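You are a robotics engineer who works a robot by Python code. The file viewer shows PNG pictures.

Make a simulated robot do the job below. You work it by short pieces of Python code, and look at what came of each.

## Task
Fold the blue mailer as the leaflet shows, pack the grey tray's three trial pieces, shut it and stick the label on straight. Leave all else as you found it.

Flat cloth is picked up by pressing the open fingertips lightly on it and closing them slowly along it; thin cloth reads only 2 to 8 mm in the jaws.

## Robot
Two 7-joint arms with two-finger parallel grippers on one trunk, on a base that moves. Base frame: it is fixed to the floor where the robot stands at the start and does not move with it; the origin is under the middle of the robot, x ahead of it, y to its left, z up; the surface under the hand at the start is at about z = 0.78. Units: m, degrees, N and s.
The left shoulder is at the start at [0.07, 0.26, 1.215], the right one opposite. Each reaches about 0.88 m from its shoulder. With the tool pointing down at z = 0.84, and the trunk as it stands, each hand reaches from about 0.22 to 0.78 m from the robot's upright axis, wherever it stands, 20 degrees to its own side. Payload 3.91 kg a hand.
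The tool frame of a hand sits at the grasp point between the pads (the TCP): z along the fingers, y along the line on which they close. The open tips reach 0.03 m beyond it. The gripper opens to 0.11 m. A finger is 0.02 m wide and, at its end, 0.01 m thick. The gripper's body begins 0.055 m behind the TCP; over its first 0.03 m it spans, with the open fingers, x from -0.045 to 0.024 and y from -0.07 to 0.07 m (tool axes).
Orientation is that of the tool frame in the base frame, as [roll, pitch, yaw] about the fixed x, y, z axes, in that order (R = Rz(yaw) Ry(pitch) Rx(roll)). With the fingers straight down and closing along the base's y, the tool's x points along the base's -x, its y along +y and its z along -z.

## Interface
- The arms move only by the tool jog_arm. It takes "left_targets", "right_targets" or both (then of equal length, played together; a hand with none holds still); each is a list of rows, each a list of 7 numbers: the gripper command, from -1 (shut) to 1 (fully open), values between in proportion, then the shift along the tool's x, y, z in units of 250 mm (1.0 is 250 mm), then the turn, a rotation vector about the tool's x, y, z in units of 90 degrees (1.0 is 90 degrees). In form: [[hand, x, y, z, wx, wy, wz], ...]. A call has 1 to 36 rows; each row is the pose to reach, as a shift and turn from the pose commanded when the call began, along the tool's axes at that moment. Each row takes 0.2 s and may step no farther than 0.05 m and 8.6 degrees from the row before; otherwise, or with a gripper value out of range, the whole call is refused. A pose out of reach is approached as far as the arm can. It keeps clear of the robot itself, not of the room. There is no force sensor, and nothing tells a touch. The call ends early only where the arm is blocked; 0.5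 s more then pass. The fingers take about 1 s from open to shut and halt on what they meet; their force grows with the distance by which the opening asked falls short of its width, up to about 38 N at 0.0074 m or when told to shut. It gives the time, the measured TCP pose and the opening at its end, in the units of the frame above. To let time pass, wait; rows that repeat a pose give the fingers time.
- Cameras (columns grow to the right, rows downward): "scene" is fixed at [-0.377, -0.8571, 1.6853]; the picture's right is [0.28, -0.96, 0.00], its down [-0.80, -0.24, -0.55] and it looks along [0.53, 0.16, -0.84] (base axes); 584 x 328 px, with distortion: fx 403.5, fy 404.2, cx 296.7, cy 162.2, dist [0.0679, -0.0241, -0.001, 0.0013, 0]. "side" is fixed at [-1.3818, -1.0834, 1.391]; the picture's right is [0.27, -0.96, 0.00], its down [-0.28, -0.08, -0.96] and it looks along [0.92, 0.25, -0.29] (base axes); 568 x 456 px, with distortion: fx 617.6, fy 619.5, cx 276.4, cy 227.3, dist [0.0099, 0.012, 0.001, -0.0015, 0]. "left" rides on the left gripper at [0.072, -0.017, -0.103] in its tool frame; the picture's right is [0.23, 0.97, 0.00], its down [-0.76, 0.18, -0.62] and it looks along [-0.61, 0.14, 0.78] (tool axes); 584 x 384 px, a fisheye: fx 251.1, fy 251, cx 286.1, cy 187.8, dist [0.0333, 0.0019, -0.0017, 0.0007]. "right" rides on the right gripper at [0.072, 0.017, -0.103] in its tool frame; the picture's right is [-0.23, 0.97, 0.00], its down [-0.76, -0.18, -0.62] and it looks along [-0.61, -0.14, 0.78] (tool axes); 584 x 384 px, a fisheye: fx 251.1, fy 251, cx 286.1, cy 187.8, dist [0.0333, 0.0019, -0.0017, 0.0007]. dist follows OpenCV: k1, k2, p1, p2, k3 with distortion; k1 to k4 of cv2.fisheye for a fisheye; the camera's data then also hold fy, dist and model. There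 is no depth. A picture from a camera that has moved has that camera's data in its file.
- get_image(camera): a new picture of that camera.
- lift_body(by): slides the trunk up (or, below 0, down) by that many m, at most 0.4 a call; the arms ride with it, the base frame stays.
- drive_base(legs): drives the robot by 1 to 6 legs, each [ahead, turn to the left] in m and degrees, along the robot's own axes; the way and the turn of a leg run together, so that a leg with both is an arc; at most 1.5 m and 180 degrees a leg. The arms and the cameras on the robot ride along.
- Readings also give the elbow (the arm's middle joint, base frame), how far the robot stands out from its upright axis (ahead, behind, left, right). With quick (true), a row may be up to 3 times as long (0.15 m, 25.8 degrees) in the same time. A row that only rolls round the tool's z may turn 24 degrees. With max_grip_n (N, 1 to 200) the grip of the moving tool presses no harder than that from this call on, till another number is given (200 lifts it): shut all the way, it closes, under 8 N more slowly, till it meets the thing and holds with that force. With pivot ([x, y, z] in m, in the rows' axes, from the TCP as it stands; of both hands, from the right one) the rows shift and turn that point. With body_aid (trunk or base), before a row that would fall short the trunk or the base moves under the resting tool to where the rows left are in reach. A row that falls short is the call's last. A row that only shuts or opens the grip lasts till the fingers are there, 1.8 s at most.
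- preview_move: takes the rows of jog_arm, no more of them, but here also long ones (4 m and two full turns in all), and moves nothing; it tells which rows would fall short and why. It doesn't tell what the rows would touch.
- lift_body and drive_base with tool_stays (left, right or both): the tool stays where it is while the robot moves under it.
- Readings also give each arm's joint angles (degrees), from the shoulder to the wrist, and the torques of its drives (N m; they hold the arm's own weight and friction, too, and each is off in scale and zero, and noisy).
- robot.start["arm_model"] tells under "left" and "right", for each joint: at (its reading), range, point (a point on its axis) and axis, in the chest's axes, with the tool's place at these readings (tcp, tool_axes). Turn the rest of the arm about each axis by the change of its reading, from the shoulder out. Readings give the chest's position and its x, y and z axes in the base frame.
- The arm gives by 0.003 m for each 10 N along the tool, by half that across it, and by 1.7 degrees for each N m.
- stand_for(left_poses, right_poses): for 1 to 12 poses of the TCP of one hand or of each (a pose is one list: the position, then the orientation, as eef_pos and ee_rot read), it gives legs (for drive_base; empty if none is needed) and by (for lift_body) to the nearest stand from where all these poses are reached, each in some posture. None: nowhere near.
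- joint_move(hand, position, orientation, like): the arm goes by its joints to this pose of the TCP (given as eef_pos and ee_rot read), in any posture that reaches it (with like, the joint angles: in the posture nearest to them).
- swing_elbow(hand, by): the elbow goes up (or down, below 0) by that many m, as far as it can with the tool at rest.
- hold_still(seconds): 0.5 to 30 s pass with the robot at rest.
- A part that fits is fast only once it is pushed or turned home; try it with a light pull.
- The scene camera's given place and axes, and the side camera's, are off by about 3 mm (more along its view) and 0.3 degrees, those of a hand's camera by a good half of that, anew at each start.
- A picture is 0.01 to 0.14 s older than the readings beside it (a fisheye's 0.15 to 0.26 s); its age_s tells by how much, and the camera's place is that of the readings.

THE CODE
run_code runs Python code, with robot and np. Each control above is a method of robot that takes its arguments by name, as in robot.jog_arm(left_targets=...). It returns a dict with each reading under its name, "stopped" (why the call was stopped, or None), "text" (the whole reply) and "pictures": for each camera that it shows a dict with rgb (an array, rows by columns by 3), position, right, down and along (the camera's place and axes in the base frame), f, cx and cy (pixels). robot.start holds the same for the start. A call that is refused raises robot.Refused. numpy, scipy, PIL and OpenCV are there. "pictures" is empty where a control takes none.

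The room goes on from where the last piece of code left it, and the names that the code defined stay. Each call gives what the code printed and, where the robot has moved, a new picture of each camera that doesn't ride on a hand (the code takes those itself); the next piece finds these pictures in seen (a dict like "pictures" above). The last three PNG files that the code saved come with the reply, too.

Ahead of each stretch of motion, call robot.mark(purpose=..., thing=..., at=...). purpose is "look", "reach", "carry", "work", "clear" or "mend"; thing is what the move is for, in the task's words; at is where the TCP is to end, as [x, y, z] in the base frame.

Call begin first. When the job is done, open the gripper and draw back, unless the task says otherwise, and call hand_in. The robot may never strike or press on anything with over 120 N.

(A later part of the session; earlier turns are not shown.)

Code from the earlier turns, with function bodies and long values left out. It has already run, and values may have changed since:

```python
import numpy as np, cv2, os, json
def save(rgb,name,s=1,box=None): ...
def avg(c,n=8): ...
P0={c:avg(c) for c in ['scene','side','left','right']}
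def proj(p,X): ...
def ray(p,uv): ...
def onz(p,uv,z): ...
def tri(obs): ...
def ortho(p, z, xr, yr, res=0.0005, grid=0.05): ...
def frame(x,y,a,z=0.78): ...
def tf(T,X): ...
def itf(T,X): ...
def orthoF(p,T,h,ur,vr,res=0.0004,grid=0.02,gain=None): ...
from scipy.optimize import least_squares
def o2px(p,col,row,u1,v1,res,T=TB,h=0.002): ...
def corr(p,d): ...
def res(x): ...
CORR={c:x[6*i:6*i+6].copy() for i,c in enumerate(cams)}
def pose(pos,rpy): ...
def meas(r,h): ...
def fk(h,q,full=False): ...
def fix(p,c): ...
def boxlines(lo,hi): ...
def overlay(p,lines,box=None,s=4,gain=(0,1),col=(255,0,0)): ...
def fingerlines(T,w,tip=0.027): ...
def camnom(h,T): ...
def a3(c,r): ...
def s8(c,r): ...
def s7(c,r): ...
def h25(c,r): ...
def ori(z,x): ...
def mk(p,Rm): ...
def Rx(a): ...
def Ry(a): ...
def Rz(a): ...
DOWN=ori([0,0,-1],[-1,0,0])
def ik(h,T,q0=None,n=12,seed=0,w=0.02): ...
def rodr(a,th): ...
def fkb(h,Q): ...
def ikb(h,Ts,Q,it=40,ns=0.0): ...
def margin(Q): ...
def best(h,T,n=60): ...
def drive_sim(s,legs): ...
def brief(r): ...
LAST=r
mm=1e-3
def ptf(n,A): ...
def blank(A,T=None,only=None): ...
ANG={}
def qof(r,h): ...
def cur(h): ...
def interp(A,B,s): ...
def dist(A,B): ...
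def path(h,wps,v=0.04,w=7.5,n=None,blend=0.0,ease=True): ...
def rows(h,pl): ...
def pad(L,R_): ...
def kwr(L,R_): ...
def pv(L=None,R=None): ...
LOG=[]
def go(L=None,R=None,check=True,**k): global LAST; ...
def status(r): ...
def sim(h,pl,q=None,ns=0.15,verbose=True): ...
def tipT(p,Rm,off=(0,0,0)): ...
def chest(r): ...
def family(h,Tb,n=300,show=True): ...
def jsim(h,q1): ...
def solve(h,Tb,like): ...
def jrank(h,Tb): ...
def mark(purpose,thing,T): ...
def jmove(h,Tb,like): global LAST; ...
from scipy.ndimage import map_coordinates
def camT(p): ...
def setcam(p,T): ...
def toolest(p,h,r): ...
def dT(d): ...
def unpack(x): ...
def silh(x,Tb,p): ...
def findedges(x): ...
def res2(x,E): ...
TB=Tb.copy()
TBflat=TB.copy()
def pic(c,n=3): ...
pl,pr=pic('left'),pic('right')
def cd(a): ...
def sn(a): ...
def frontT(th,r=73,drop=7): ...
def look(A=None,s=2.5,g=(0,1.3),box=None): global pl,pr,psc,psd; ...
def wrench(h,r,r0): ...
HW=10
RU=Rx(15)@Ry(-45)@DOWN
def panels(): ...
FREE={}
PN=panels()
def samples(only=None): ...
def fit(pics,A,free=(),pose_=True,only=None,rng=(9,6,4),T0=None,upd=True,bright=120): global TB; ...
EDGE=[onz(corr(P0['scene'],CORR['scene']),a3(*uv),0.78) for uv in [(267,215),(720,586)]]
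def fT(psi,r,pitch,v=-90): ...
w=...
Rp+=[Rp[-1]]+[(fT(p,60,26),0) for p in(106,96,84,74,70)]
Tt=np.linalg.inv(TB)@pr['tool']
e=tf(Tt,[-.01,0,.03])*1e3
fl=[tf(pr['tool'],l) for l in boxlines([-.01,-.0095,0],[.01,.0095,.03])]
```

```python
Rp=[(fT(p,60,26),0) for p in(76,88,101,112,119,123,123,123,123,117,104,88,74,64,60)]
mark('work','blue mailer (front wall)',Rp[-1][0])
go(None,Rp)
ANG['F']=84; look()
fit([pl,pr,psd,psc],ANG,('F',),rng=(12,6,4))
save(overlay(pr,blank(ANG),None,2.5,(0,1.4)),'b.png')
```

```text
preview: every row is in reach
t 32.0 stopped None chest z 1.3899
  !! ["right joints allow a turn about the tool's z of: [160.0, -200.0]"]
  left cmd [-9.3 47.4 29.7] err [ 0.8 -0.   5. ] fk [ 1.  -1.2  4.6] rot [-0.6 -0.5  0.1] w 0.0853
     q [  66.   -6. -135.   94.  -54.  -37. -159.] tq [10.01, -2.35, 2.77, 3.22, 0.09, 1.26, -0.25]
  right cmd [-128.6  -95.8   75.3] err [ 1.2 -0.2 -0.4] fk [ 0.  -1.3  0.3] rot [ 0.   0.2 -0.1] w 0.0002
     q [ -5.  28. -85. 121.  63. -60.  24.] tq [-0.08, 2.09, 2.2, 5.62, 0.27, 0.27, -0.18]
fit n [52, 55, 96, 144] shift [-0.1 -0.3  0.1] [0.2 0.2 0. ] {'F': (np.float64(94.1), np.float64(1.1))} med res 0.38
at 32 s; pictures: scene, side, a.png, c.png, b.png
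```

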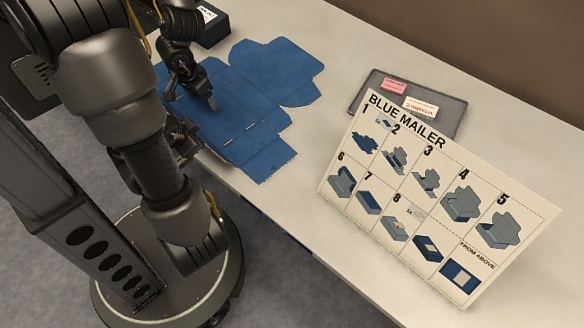

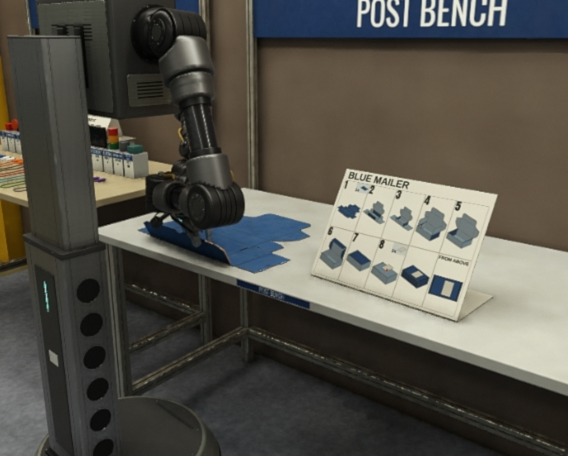

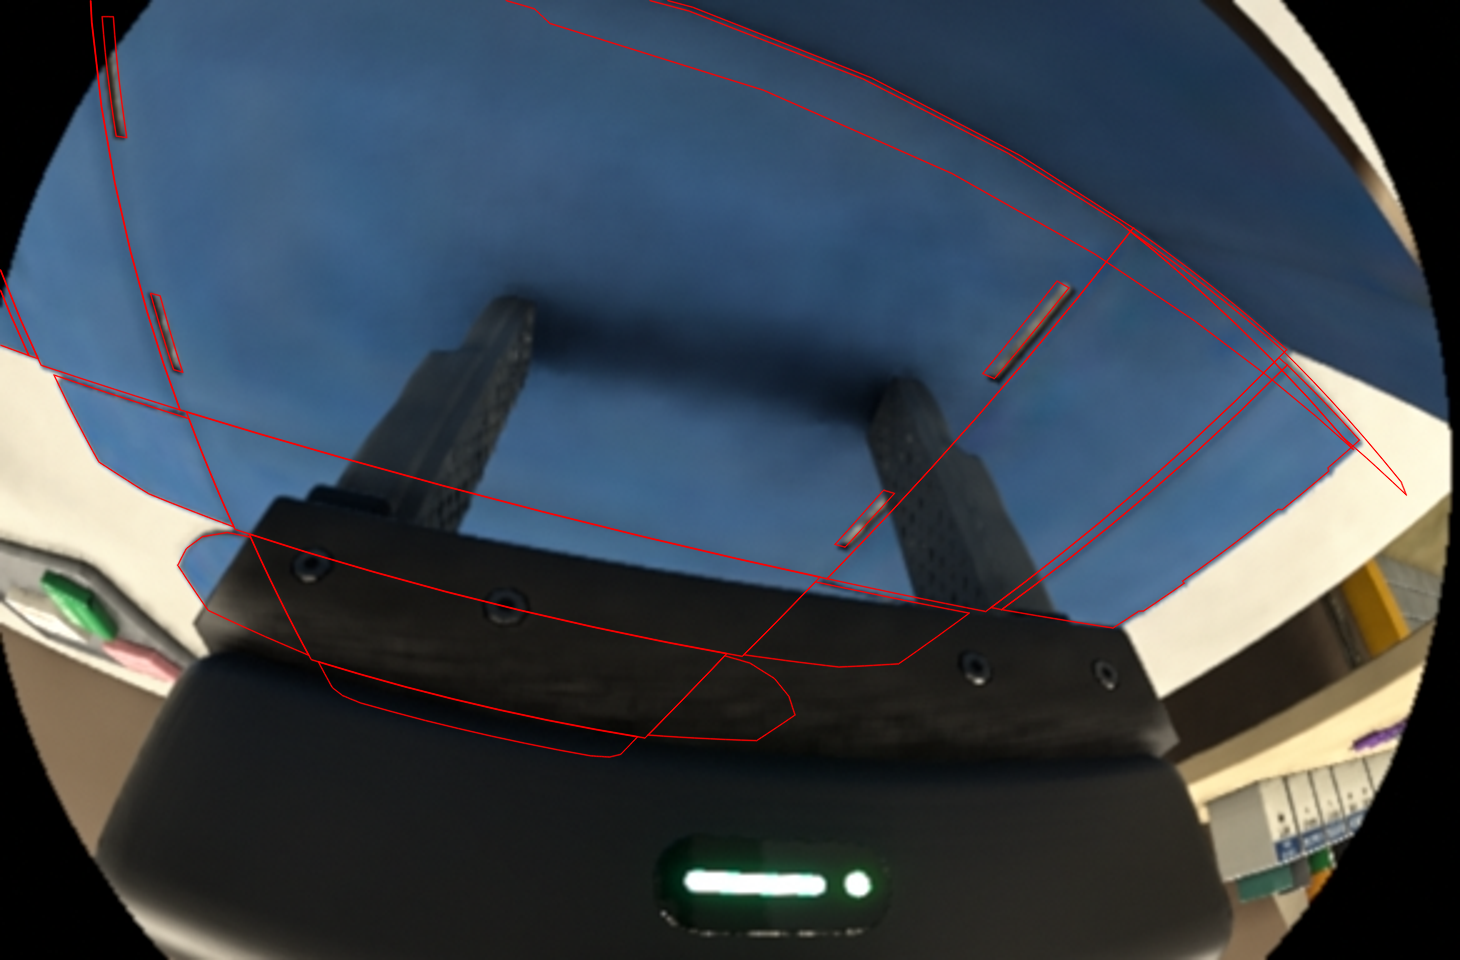

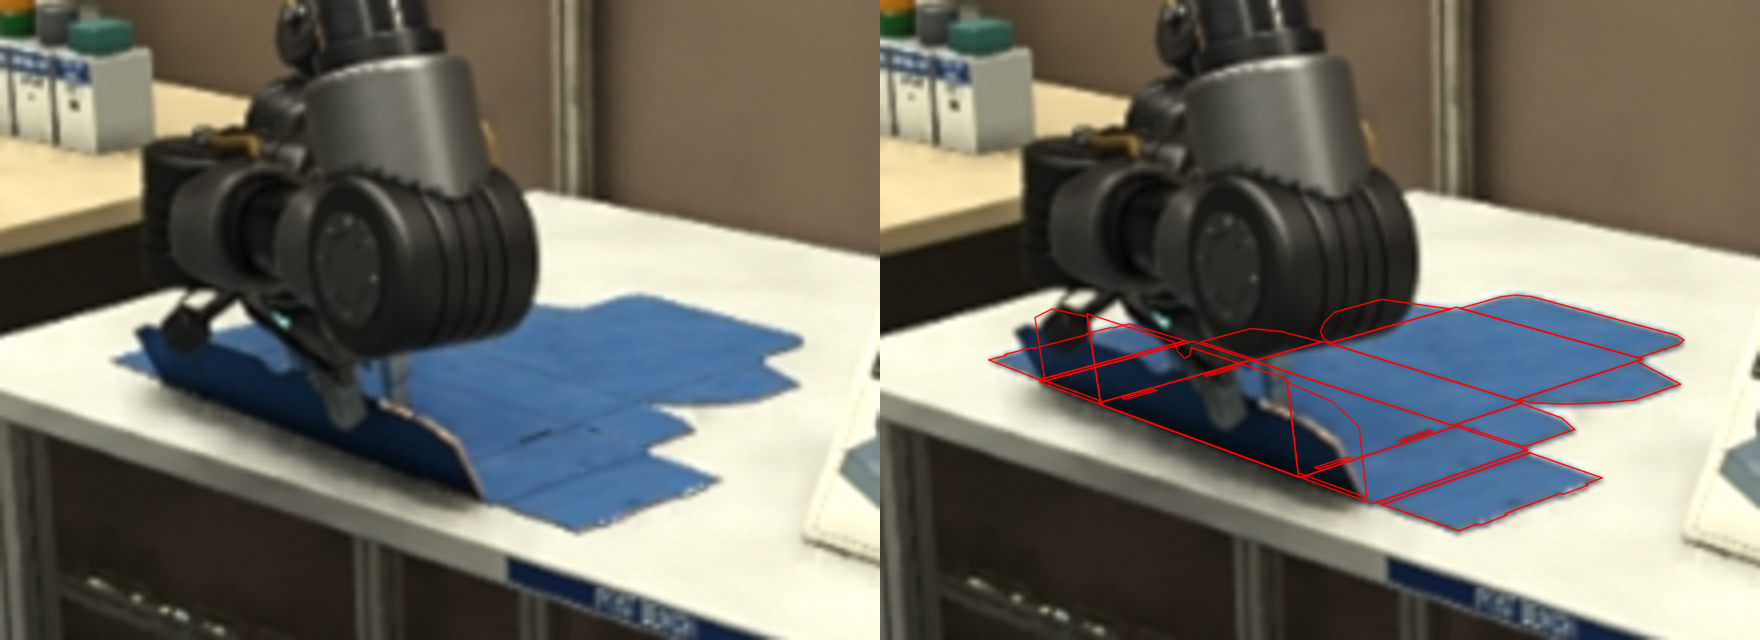

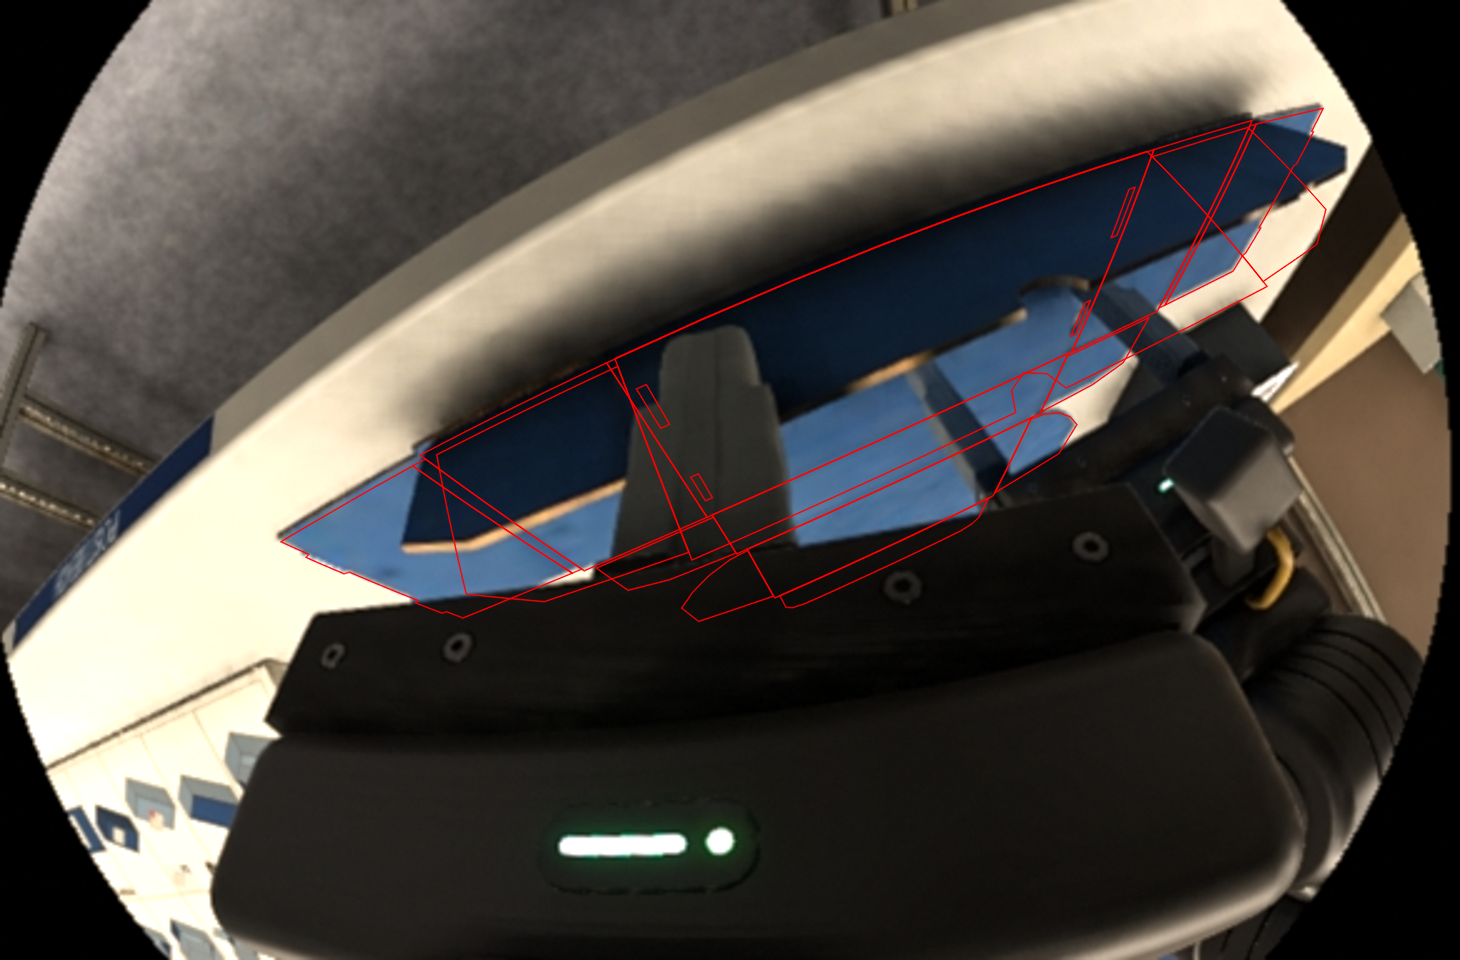

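```python
Rp=[(fT(p,r_,26),0) for p,r_ in((56,61),(47,66),(38,74),(31,84),(28,92))]
mark('clear','blue mailer (front wall)',Rp[-1][0])
go(None,Rp)
ANG['F']=50; look()
def planeang(p,uv,hp,ax,e0,rad):
    """angle about a hinge (box frame) at which a point rad from it projects nearest to the ray"""
    o=itf(TB,p['position']); d=TB[:3,:3].T@ray(p,uv); ax=np.array(ax,float); e0=np.array(e0,float); e1=np.cross(ax,e0)
    o2=np.array([(o-hp)@e0,(o-hp)@e1]); d2=np.array([d@e0,d@e1]); a=d2@d2; b=2*o2@d2; c=o2@o2-rad**2; D=max(b*b-4*a*c,0)
    return [round(float(np.degrees(np.arctan2(*(o2+d2*t)[::-1]))),1) for t in((-b-D**.5)/2/a,(-b+D**.5)/2/a)]
```

```text
preview: every row is in reach
t 33.6 stopped None chest z 1.3897
  !! ["right joints allow a turn about the tool's z of: [160.0, -190.0]"]
  left cmd [-9.1 47.6 29.7] err [ 0.8 -0.   5. ] fk [ 1.5 -1.3  4.9] rot [-0.6 -0.5  0.1] w 0.0853
     q [  66.   -6. -135.   94.  -54.  -37. -158.] tq [10.4, -2.27, 2.57, 3.56, 0.13, 1.23, -0.25]
  right cmd [-179.9  -95.8   66.5] err [ 0.3 -0.1 -1.1] fk [ 0.  -1.3  0.5] rot [ 0.   0.2 -0.2] w 0.0002
     q [-11.  27. -88. 120.  68. -52.  20.] tq [-1.91, 2.46, 0.64, 5.54, -0.09, 0.22, -0.22]
at 34 s; pictures: scene, side, a.png, b.png, c.png
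```

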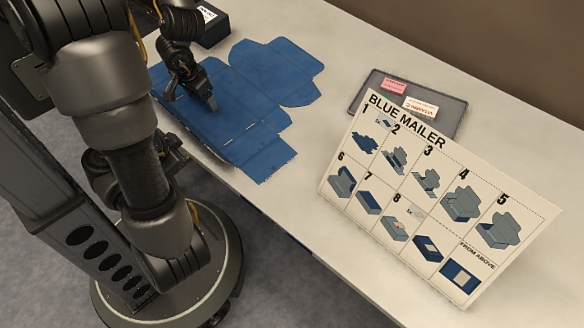

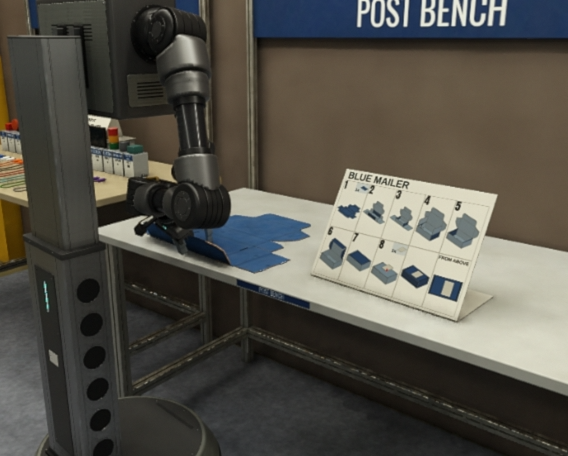

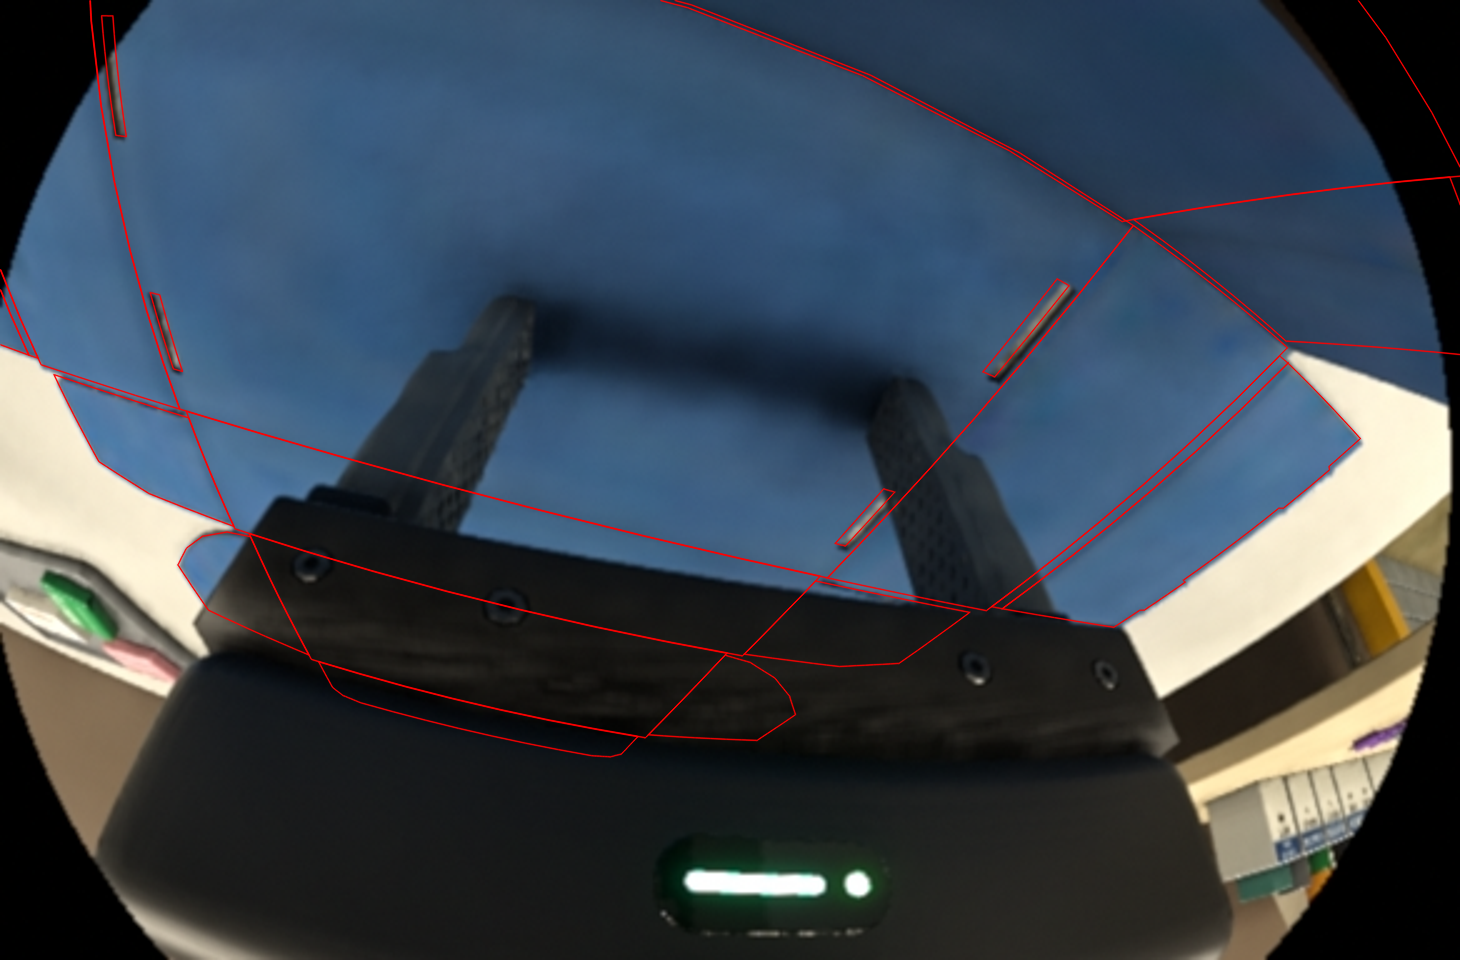

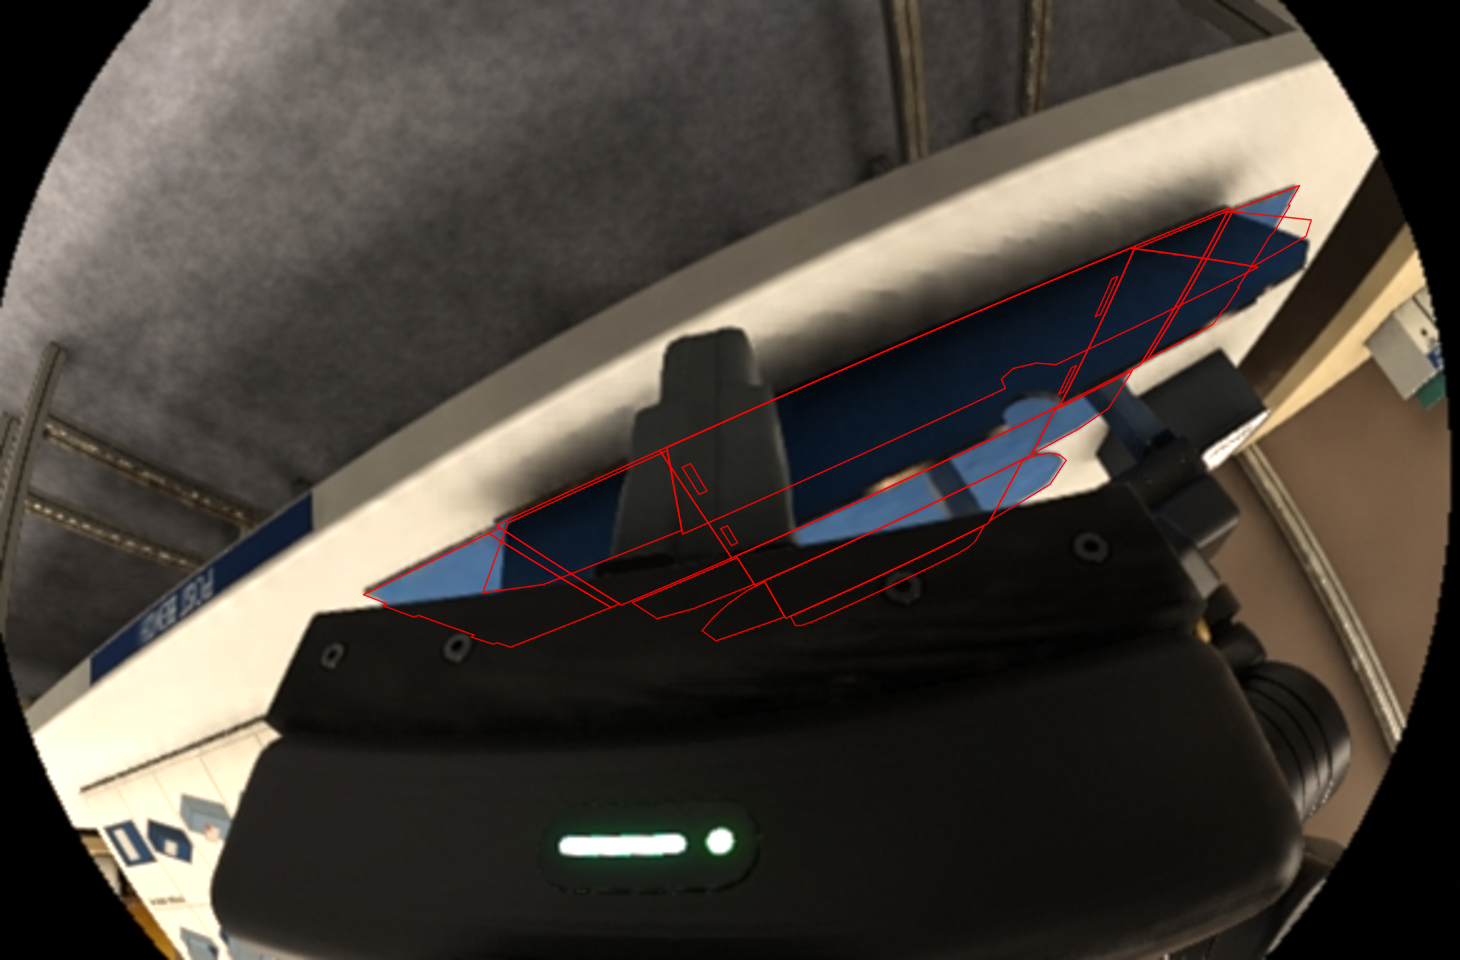

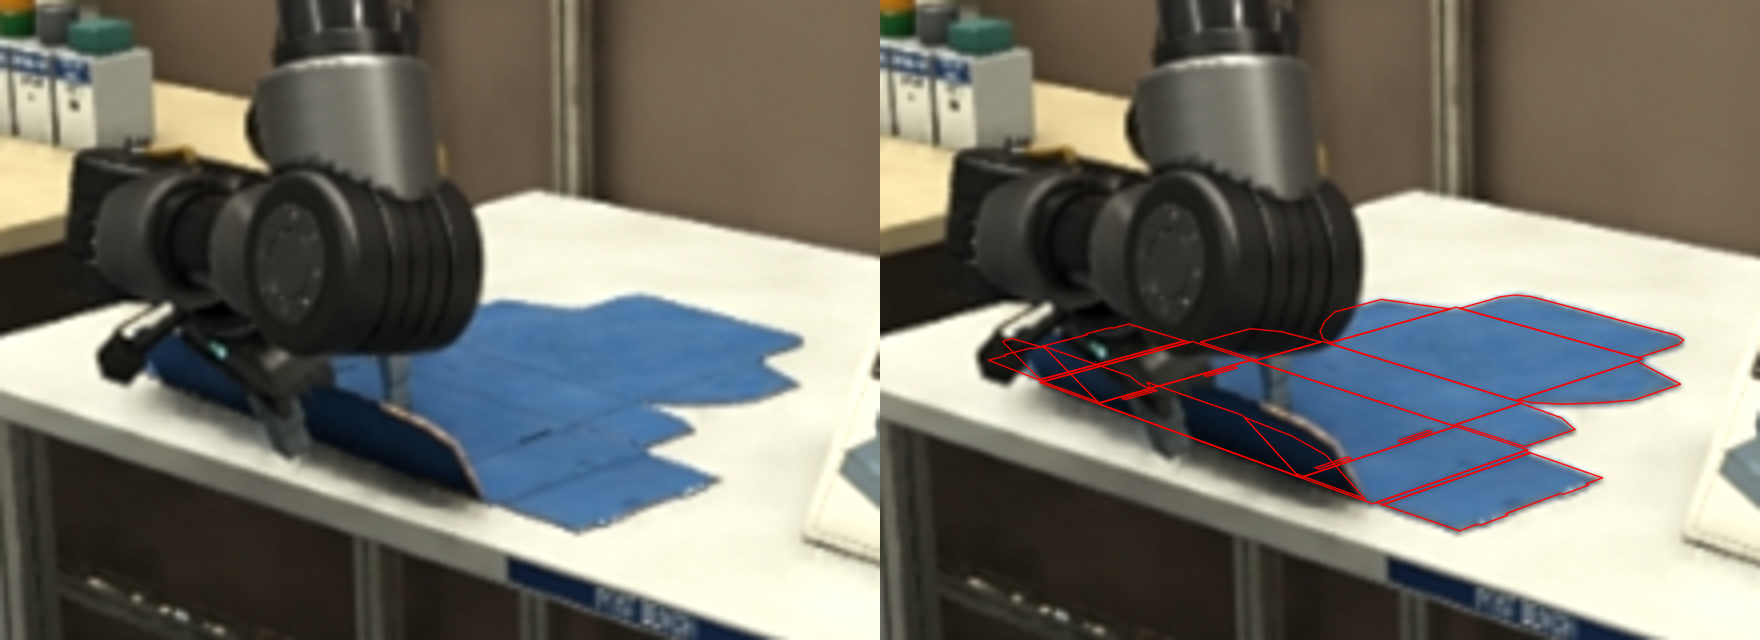

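```python
ANG['F']=62
fit([pl,pr,psd,psc],ANG,('F','eFL','eFR'),rng=(6,4))
save(overlay(pr,blank(ANG,only=['F','eFR','eFL']),(180,60,560,260),4,(0,2)),'a.png')
save(overlay(psc,blank(ANG),(130,40,330,200),6,(0,1.5)),'b.png')
```

```text
fit n [56, 62, 97, 145] shift [ 0.4 -0.  -0.1] [0.2 0.3 0. ] {'F': (np.float64(61.1), np.float64(0.2)), 'eFL': (np.float64(1.0), np.float64(0.3)), 'eFR': (np.float64(-0.2), np.float64(1.3))} med res 0.3
at 34 s; pictures: a.png, b.png
```

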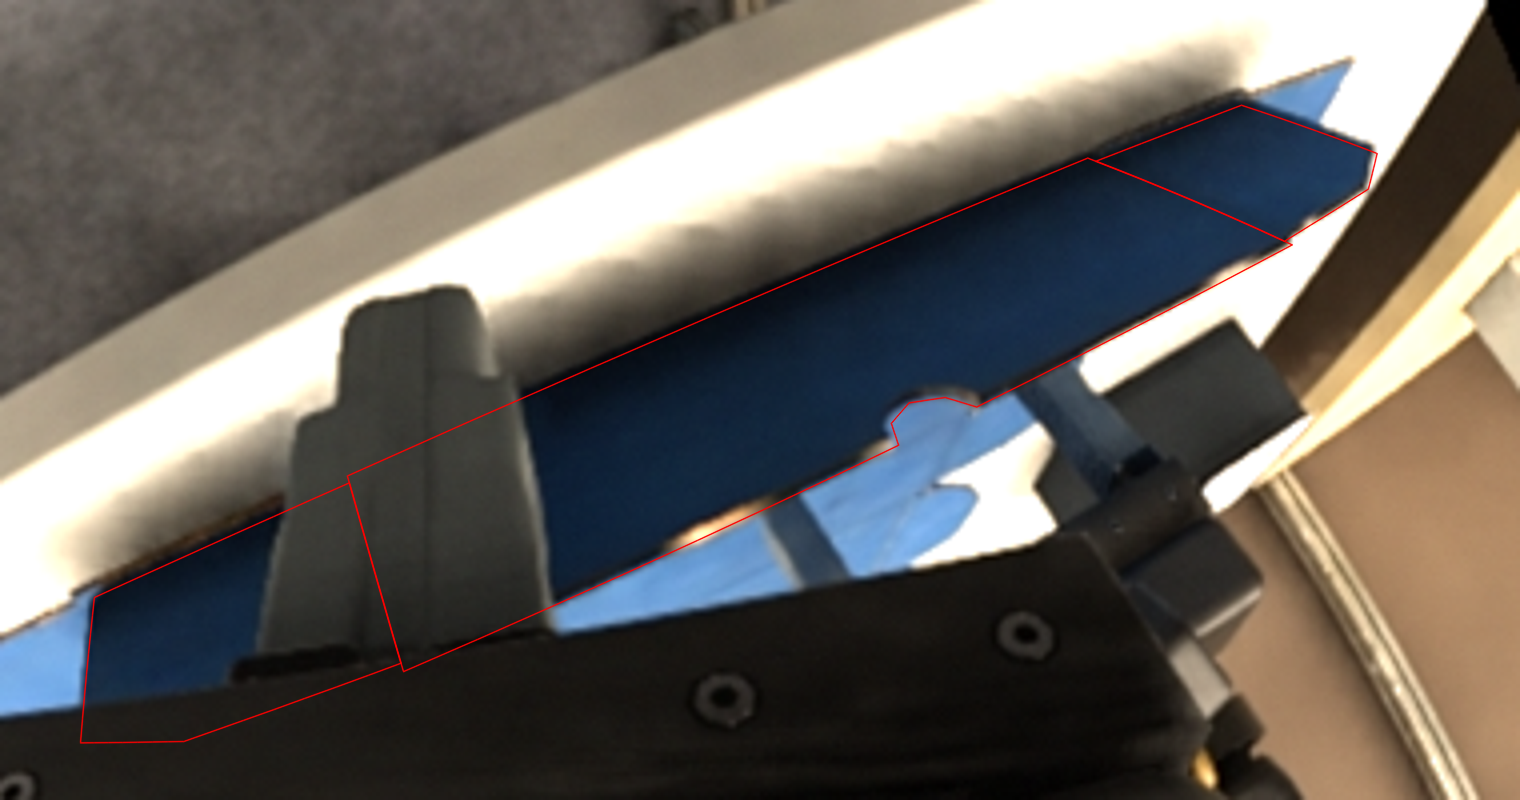

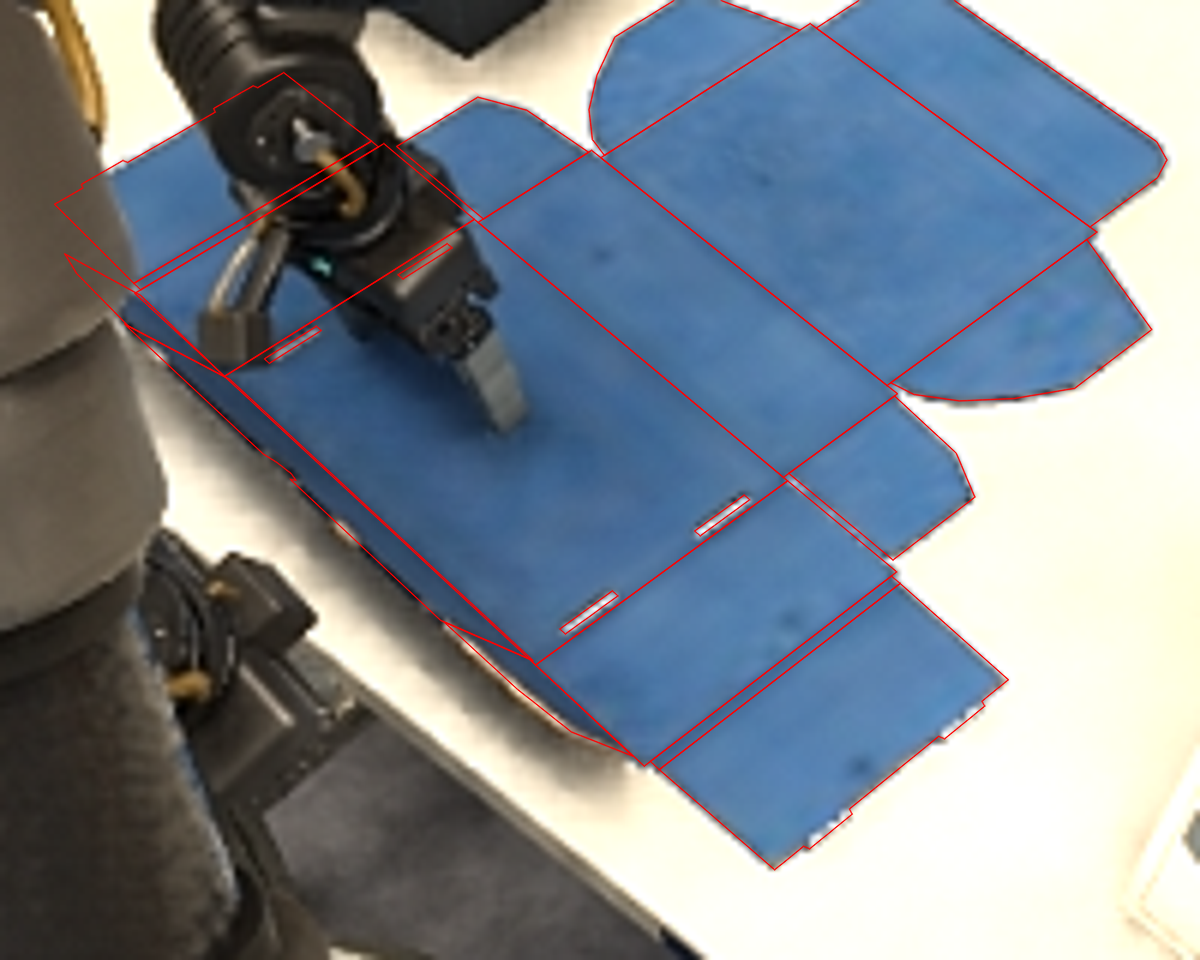

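```python
ANG.update(eFL=0,eFR=0)
CORN=np.array([[sx*.01,sy*.0095,.03] for sx in(1,-1) for sy in(1,-1)])
def pushT(hinge,e0,e1,th,r,Rm,along,corn=CORN,gap=0):
    """shut fingertip on the outer face of a panel at angle th about hinge (mm); e0 flat direction, e1 its normal"""
    e0,e1=np.array(e0,float),np.array(e1,float); d=e0*cd(th)+e1*sn(th); n=-e0*sn(th)+e1*cd(th)
    c=corn@Rm.T; k=c@n; wgt=np.exp((k-k.max())/0.002); cc=(c*wgt[:,None]).sum(0)/wgt.sum()
    ax=np.cross(e0,e1); p=np.array(hinge,float)*mm+d*(r*mm-cc@d)+n*(-(1.2+gap)*mm-k.max())+ax*(np.array(along,float)@ax*mm-c.mean(0)@ax)
    return mk(p,Rm)
def fP(th,pitch,r=58,v=-30): return pushT([-76.5,0,1.5],[-1,0,0],[0,0,1],th,r,Rx(15)@Ry(-pitch)@DOWN,[0,v,0])
RL=Rx(-30)@Rz(90)@DOWN
Lh=tipT([0,238,-1.0],RL,(-HW,0,0))
c=cur('left')
Lp=path('left',[(mk(c[:3,3]+[0,0.01,0.025],Rz(6)@c[:3,:3]),None),(tipT([0,230,25],RL,(-HW,0,0)),0.10),(Lh,0.10,0.008)],blend=1)
Rp=path('right',[(fP(52,26),0)],n=len(Lp))
print(len(Lp)); sim('left',Lp); pv(Lp,Rp)
R2=[(fP(t,p),0) for t,p in[(66,26),(80,26),(94,26),(108,25),(121,23),(133,21),(143,19),(148,18)]]
pv(Lp,Rp+R2+[(fP(170,12),0)])
```

```text
17
left end q [  46.   50. -105.   98.  -23.   -8. -148.] min margin 16 max err 0.0 elbow [-0.07  0.53  0.42]
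preview: every row is in reach
preview: every row is in reach
at 34 s; pictures: scene, side
```

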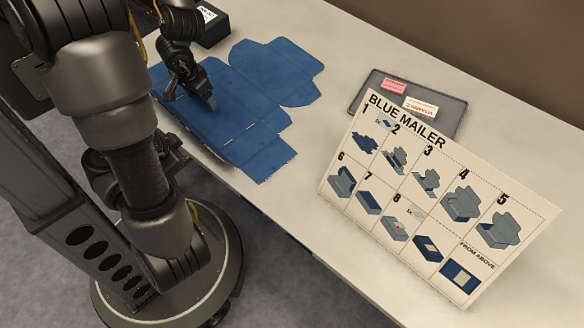

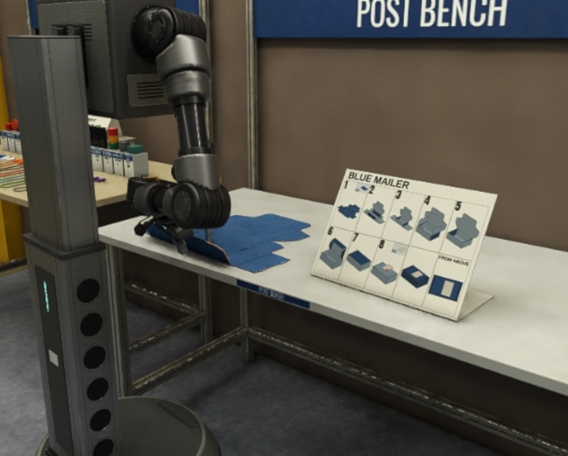

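```python
mark('reach','blue mailer (left side panel, to hold it)',Lp[-1][0])
go(Lp,Rp); r0=LAST
mark('work','blue mailer (front wall)',R2[-1][0])
go(None,R2)
print(wrench('right',LAST,r0))
ANG['F']=148; look()
```

```text
preview: every row is in reach
t 37.4 stopped None chest z 1.3898
  !! ["left joints allow a turn about the tool's z of: [30.0, -330.0]", "right joints allow a turn about the tool's z of: [180.0, -200.0]"]
  left cmd [ -0.  244.3  30. ] err [1.5 0.4 4.4] fk [-0.3 -0.2  4.5] rot [-0.4 -0.1 -0.4] w 0.1002
     q [  55.   48. -120.   99.  -15.   -6. -144.] tq [11.61, 6.34, 3.11, 1.17, 0.3, -0.8, -0.06]
  right cmd [-135.7  -37.    66.4] err [-0.3  0.2 -1.1] fk [-1.1  1.   0.8] rot [0.1 0.  0. ] w 0.0002
     q [ -7.  17. -85. 114.  69. -58.  16.] tq [-0.33, -1.3, 1.08, 6.11, 0.06, 0.17, -0.13]
preview: every row is in reach
t 39.5 stopped None chest z 1.3898
  !! ["right joints allow a turn about the tool's z of: [70.0, -360.0]"]
  left cmd [ -0.  244.3  30. ] err [ 1.2 -2.3  3.9] fk [ 0.  -0.4  4. ] rot [-0.6 -0.2  0.2] w 0.1001
     q [  55.   48. -120.   99.  -15.   -6. -144.] tq [10.14, 7.08, 1.1, 1.93, -0.76, -0.42, -0.25]
  right cmd [-45.7 -37.4  60.9] err [-1.3  1.3  4.8] fk [-1.8  1.2  4.6] rot [ 0.3 -0.2  0.1] w 0.0002
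     q [ -9.  12. -50. 112.  12. -73.  40.] tq [3.29, 1.54, 4.45, 3.79, 1.06, 0.03, -0.12]
(array([ 9. , -1.8, -5.9]), array([-0.7 ,  0.39, -0.11]))
at 40 s; pictures: scene, side, a.png, b.png, c.png
```

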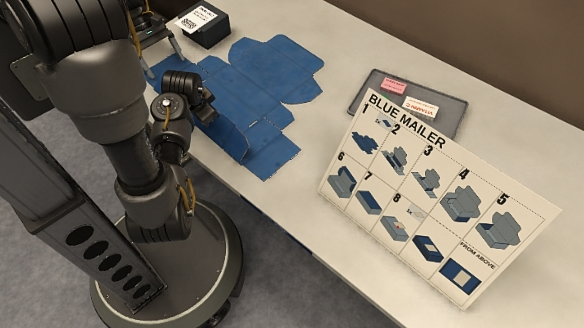

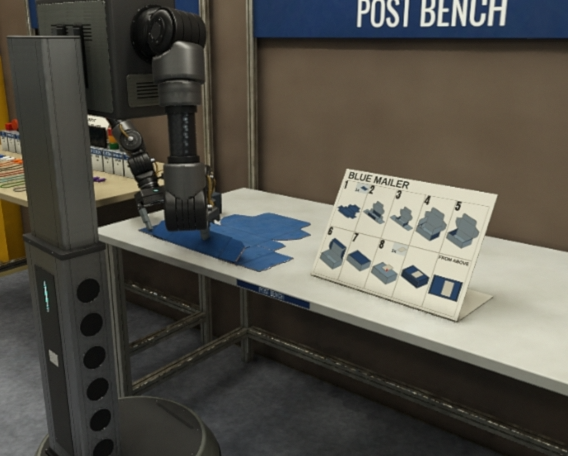

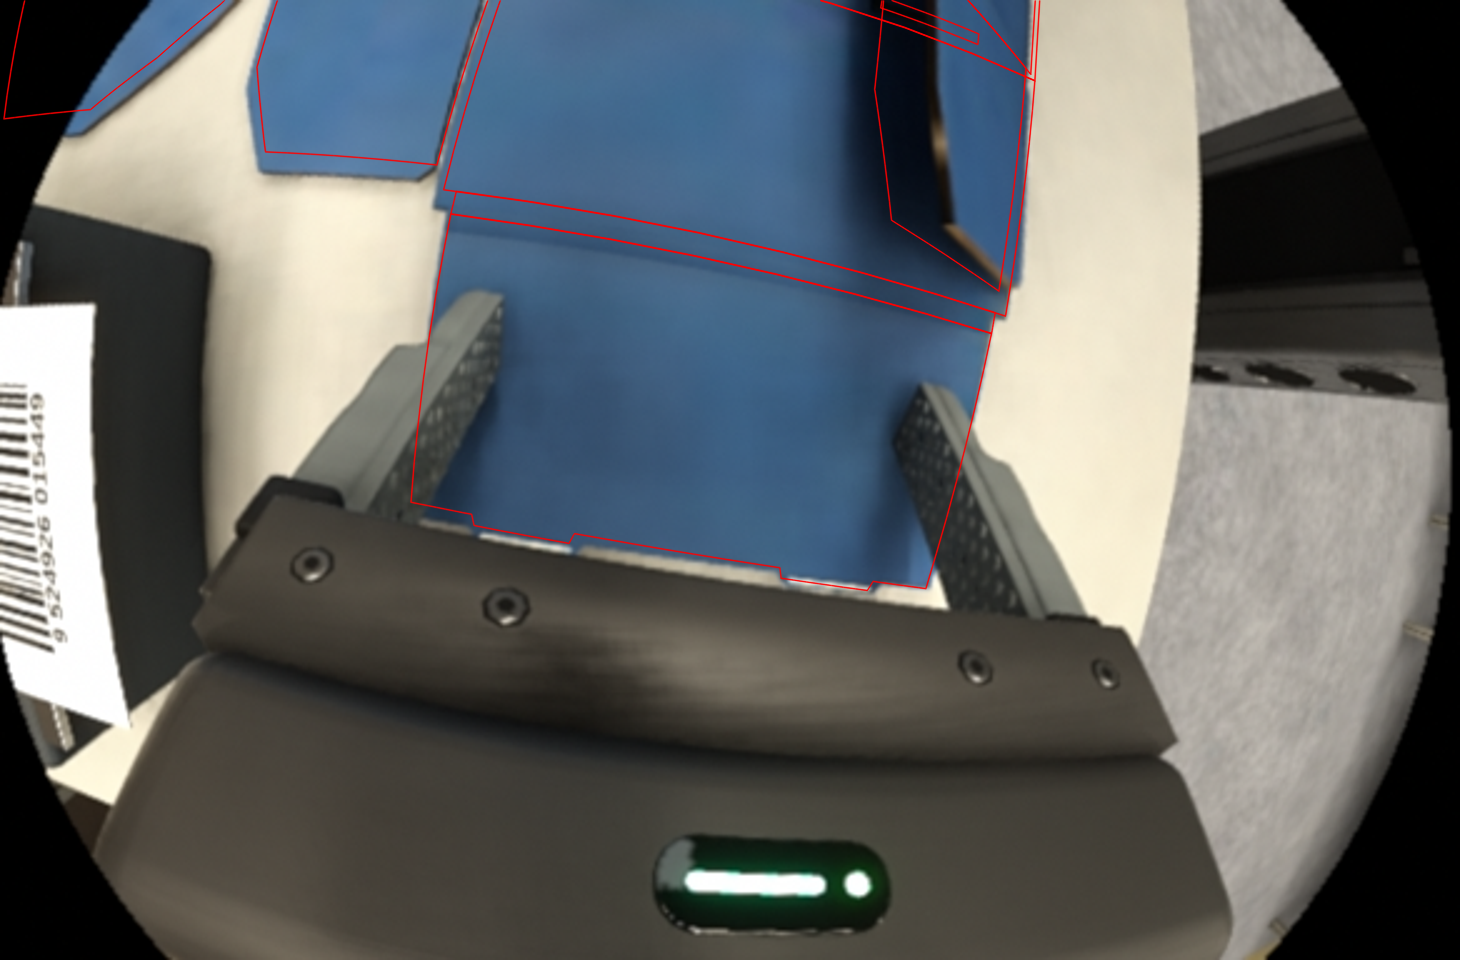

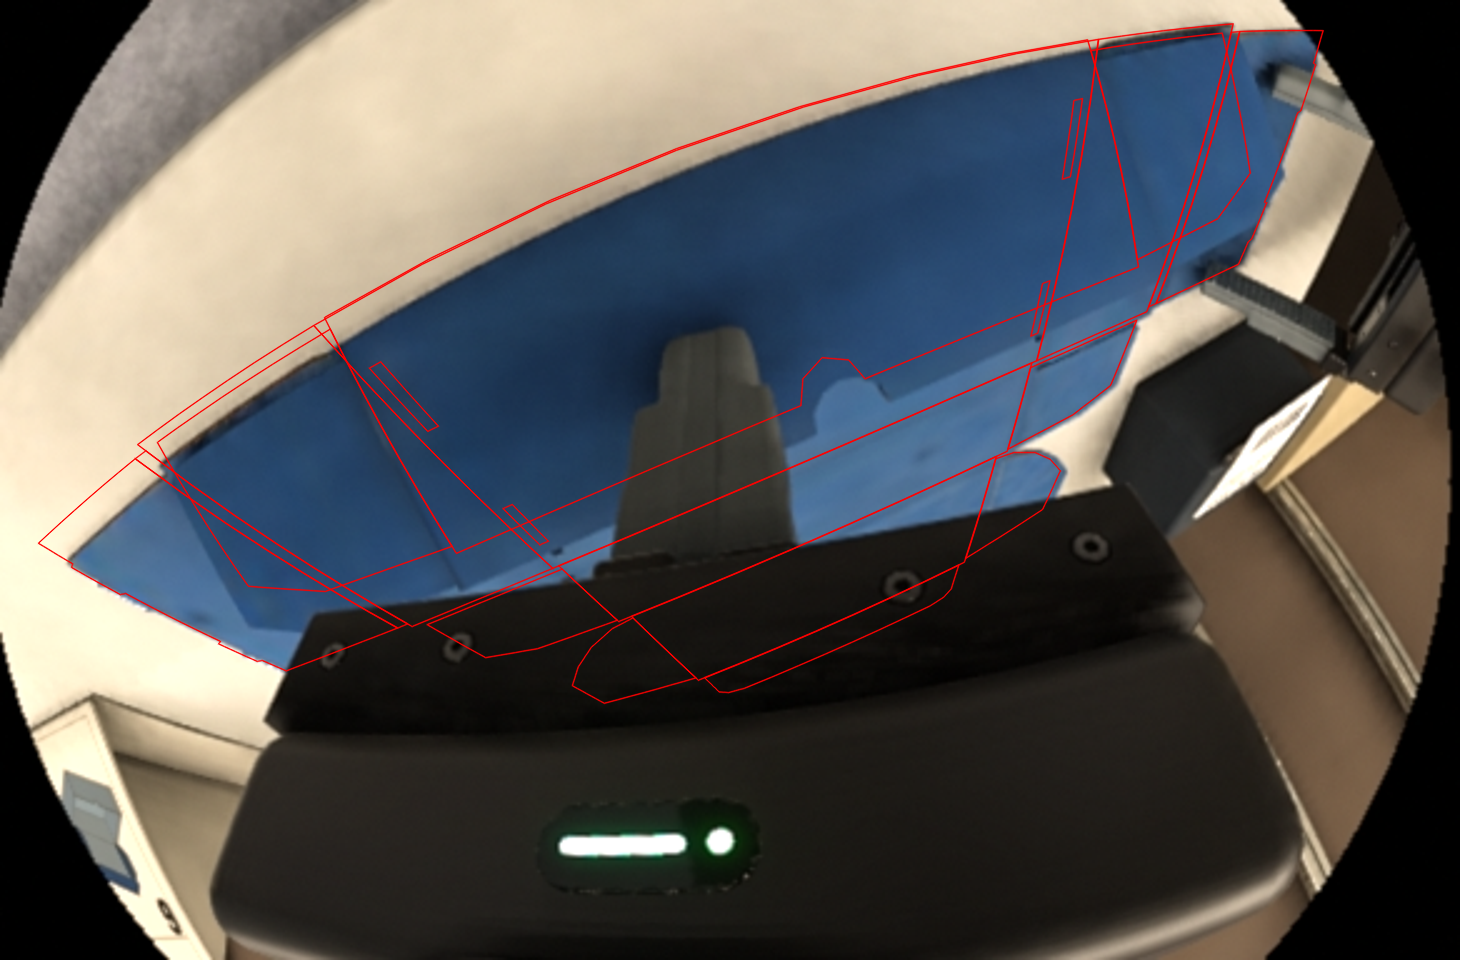

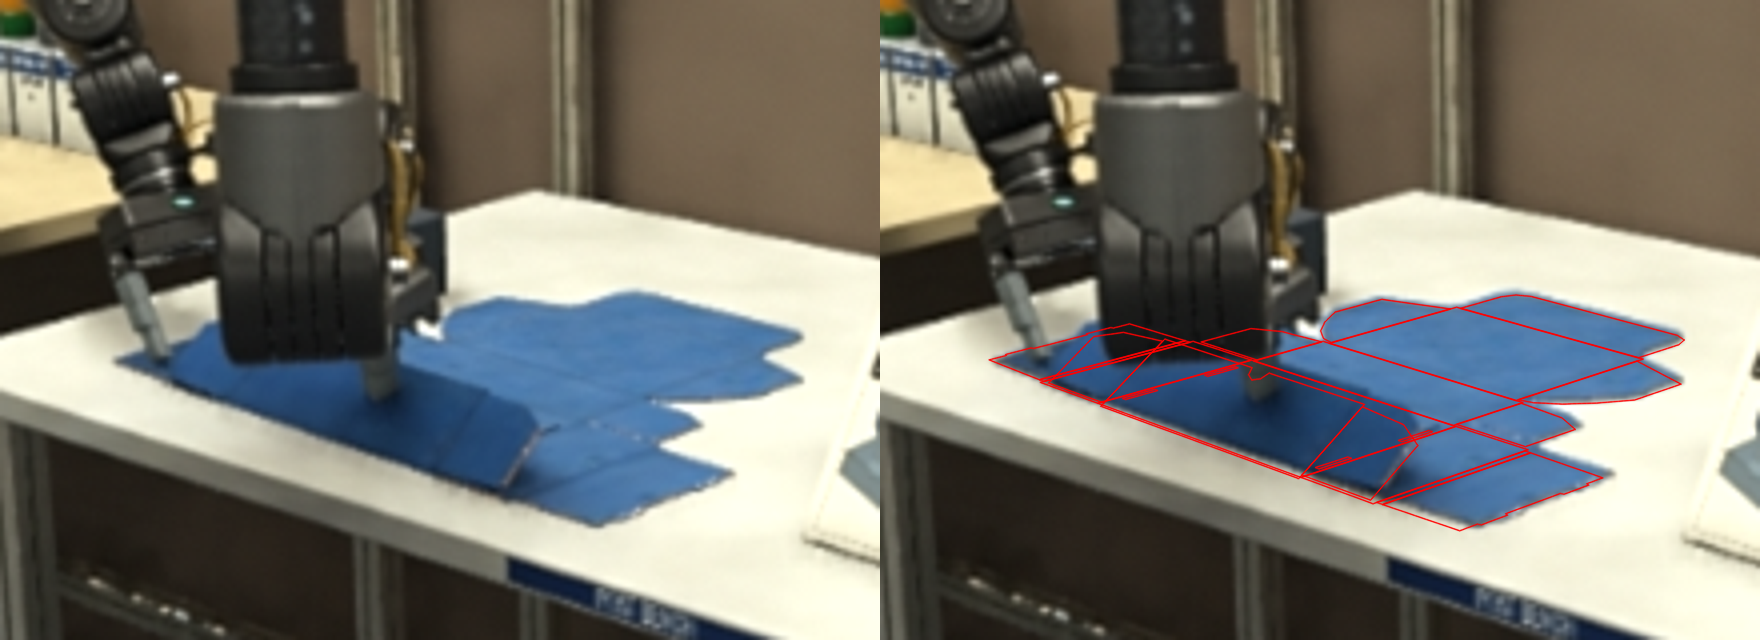

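```python
ANG['F']=135
fit([pl,pr,psd,psc],ANG,('F',),rng=(12,8,4),T0=TB@mk([.009,0.002,0],Rz(2)))
# wall's top edge in the left picture
for uv in [(935,20),(935,100)]: print(planeang(pl,h25(*uv),np.array([-.0765,0,.0015]),[0,1,0],[-1,0,0],0.071))
save(overlay(pr,blank(ANG),None,2.5,(0,1.3)),'a.png'); save(overlay(pl,blank(ANG),(250,0,500,200),4,(0,1.3)),'b.png')
print(tf(np.linalg.inv(TB)@pr['tool'],CORN)*1e3)
```

```text
fit n [42, 91, 132, 172] shift [-2.3 -0.  -0.4] [0.1 0.2 0. ] {'F': (np.float64(133.0), np.float64(0.5))} med res 0.56
[135.5, -91.7]
[134.2, -88.9]
[[-55.35367865 -19.18228879  37.38497047]
 [-55.80969529 -37.5043943   32.37572917]
 [-36.39795812 -21.29902079  43.40162275]
 [-36.85397476 -39.6211263   38.39238145]]
at 40 s; pictures: a.png, b.png
```

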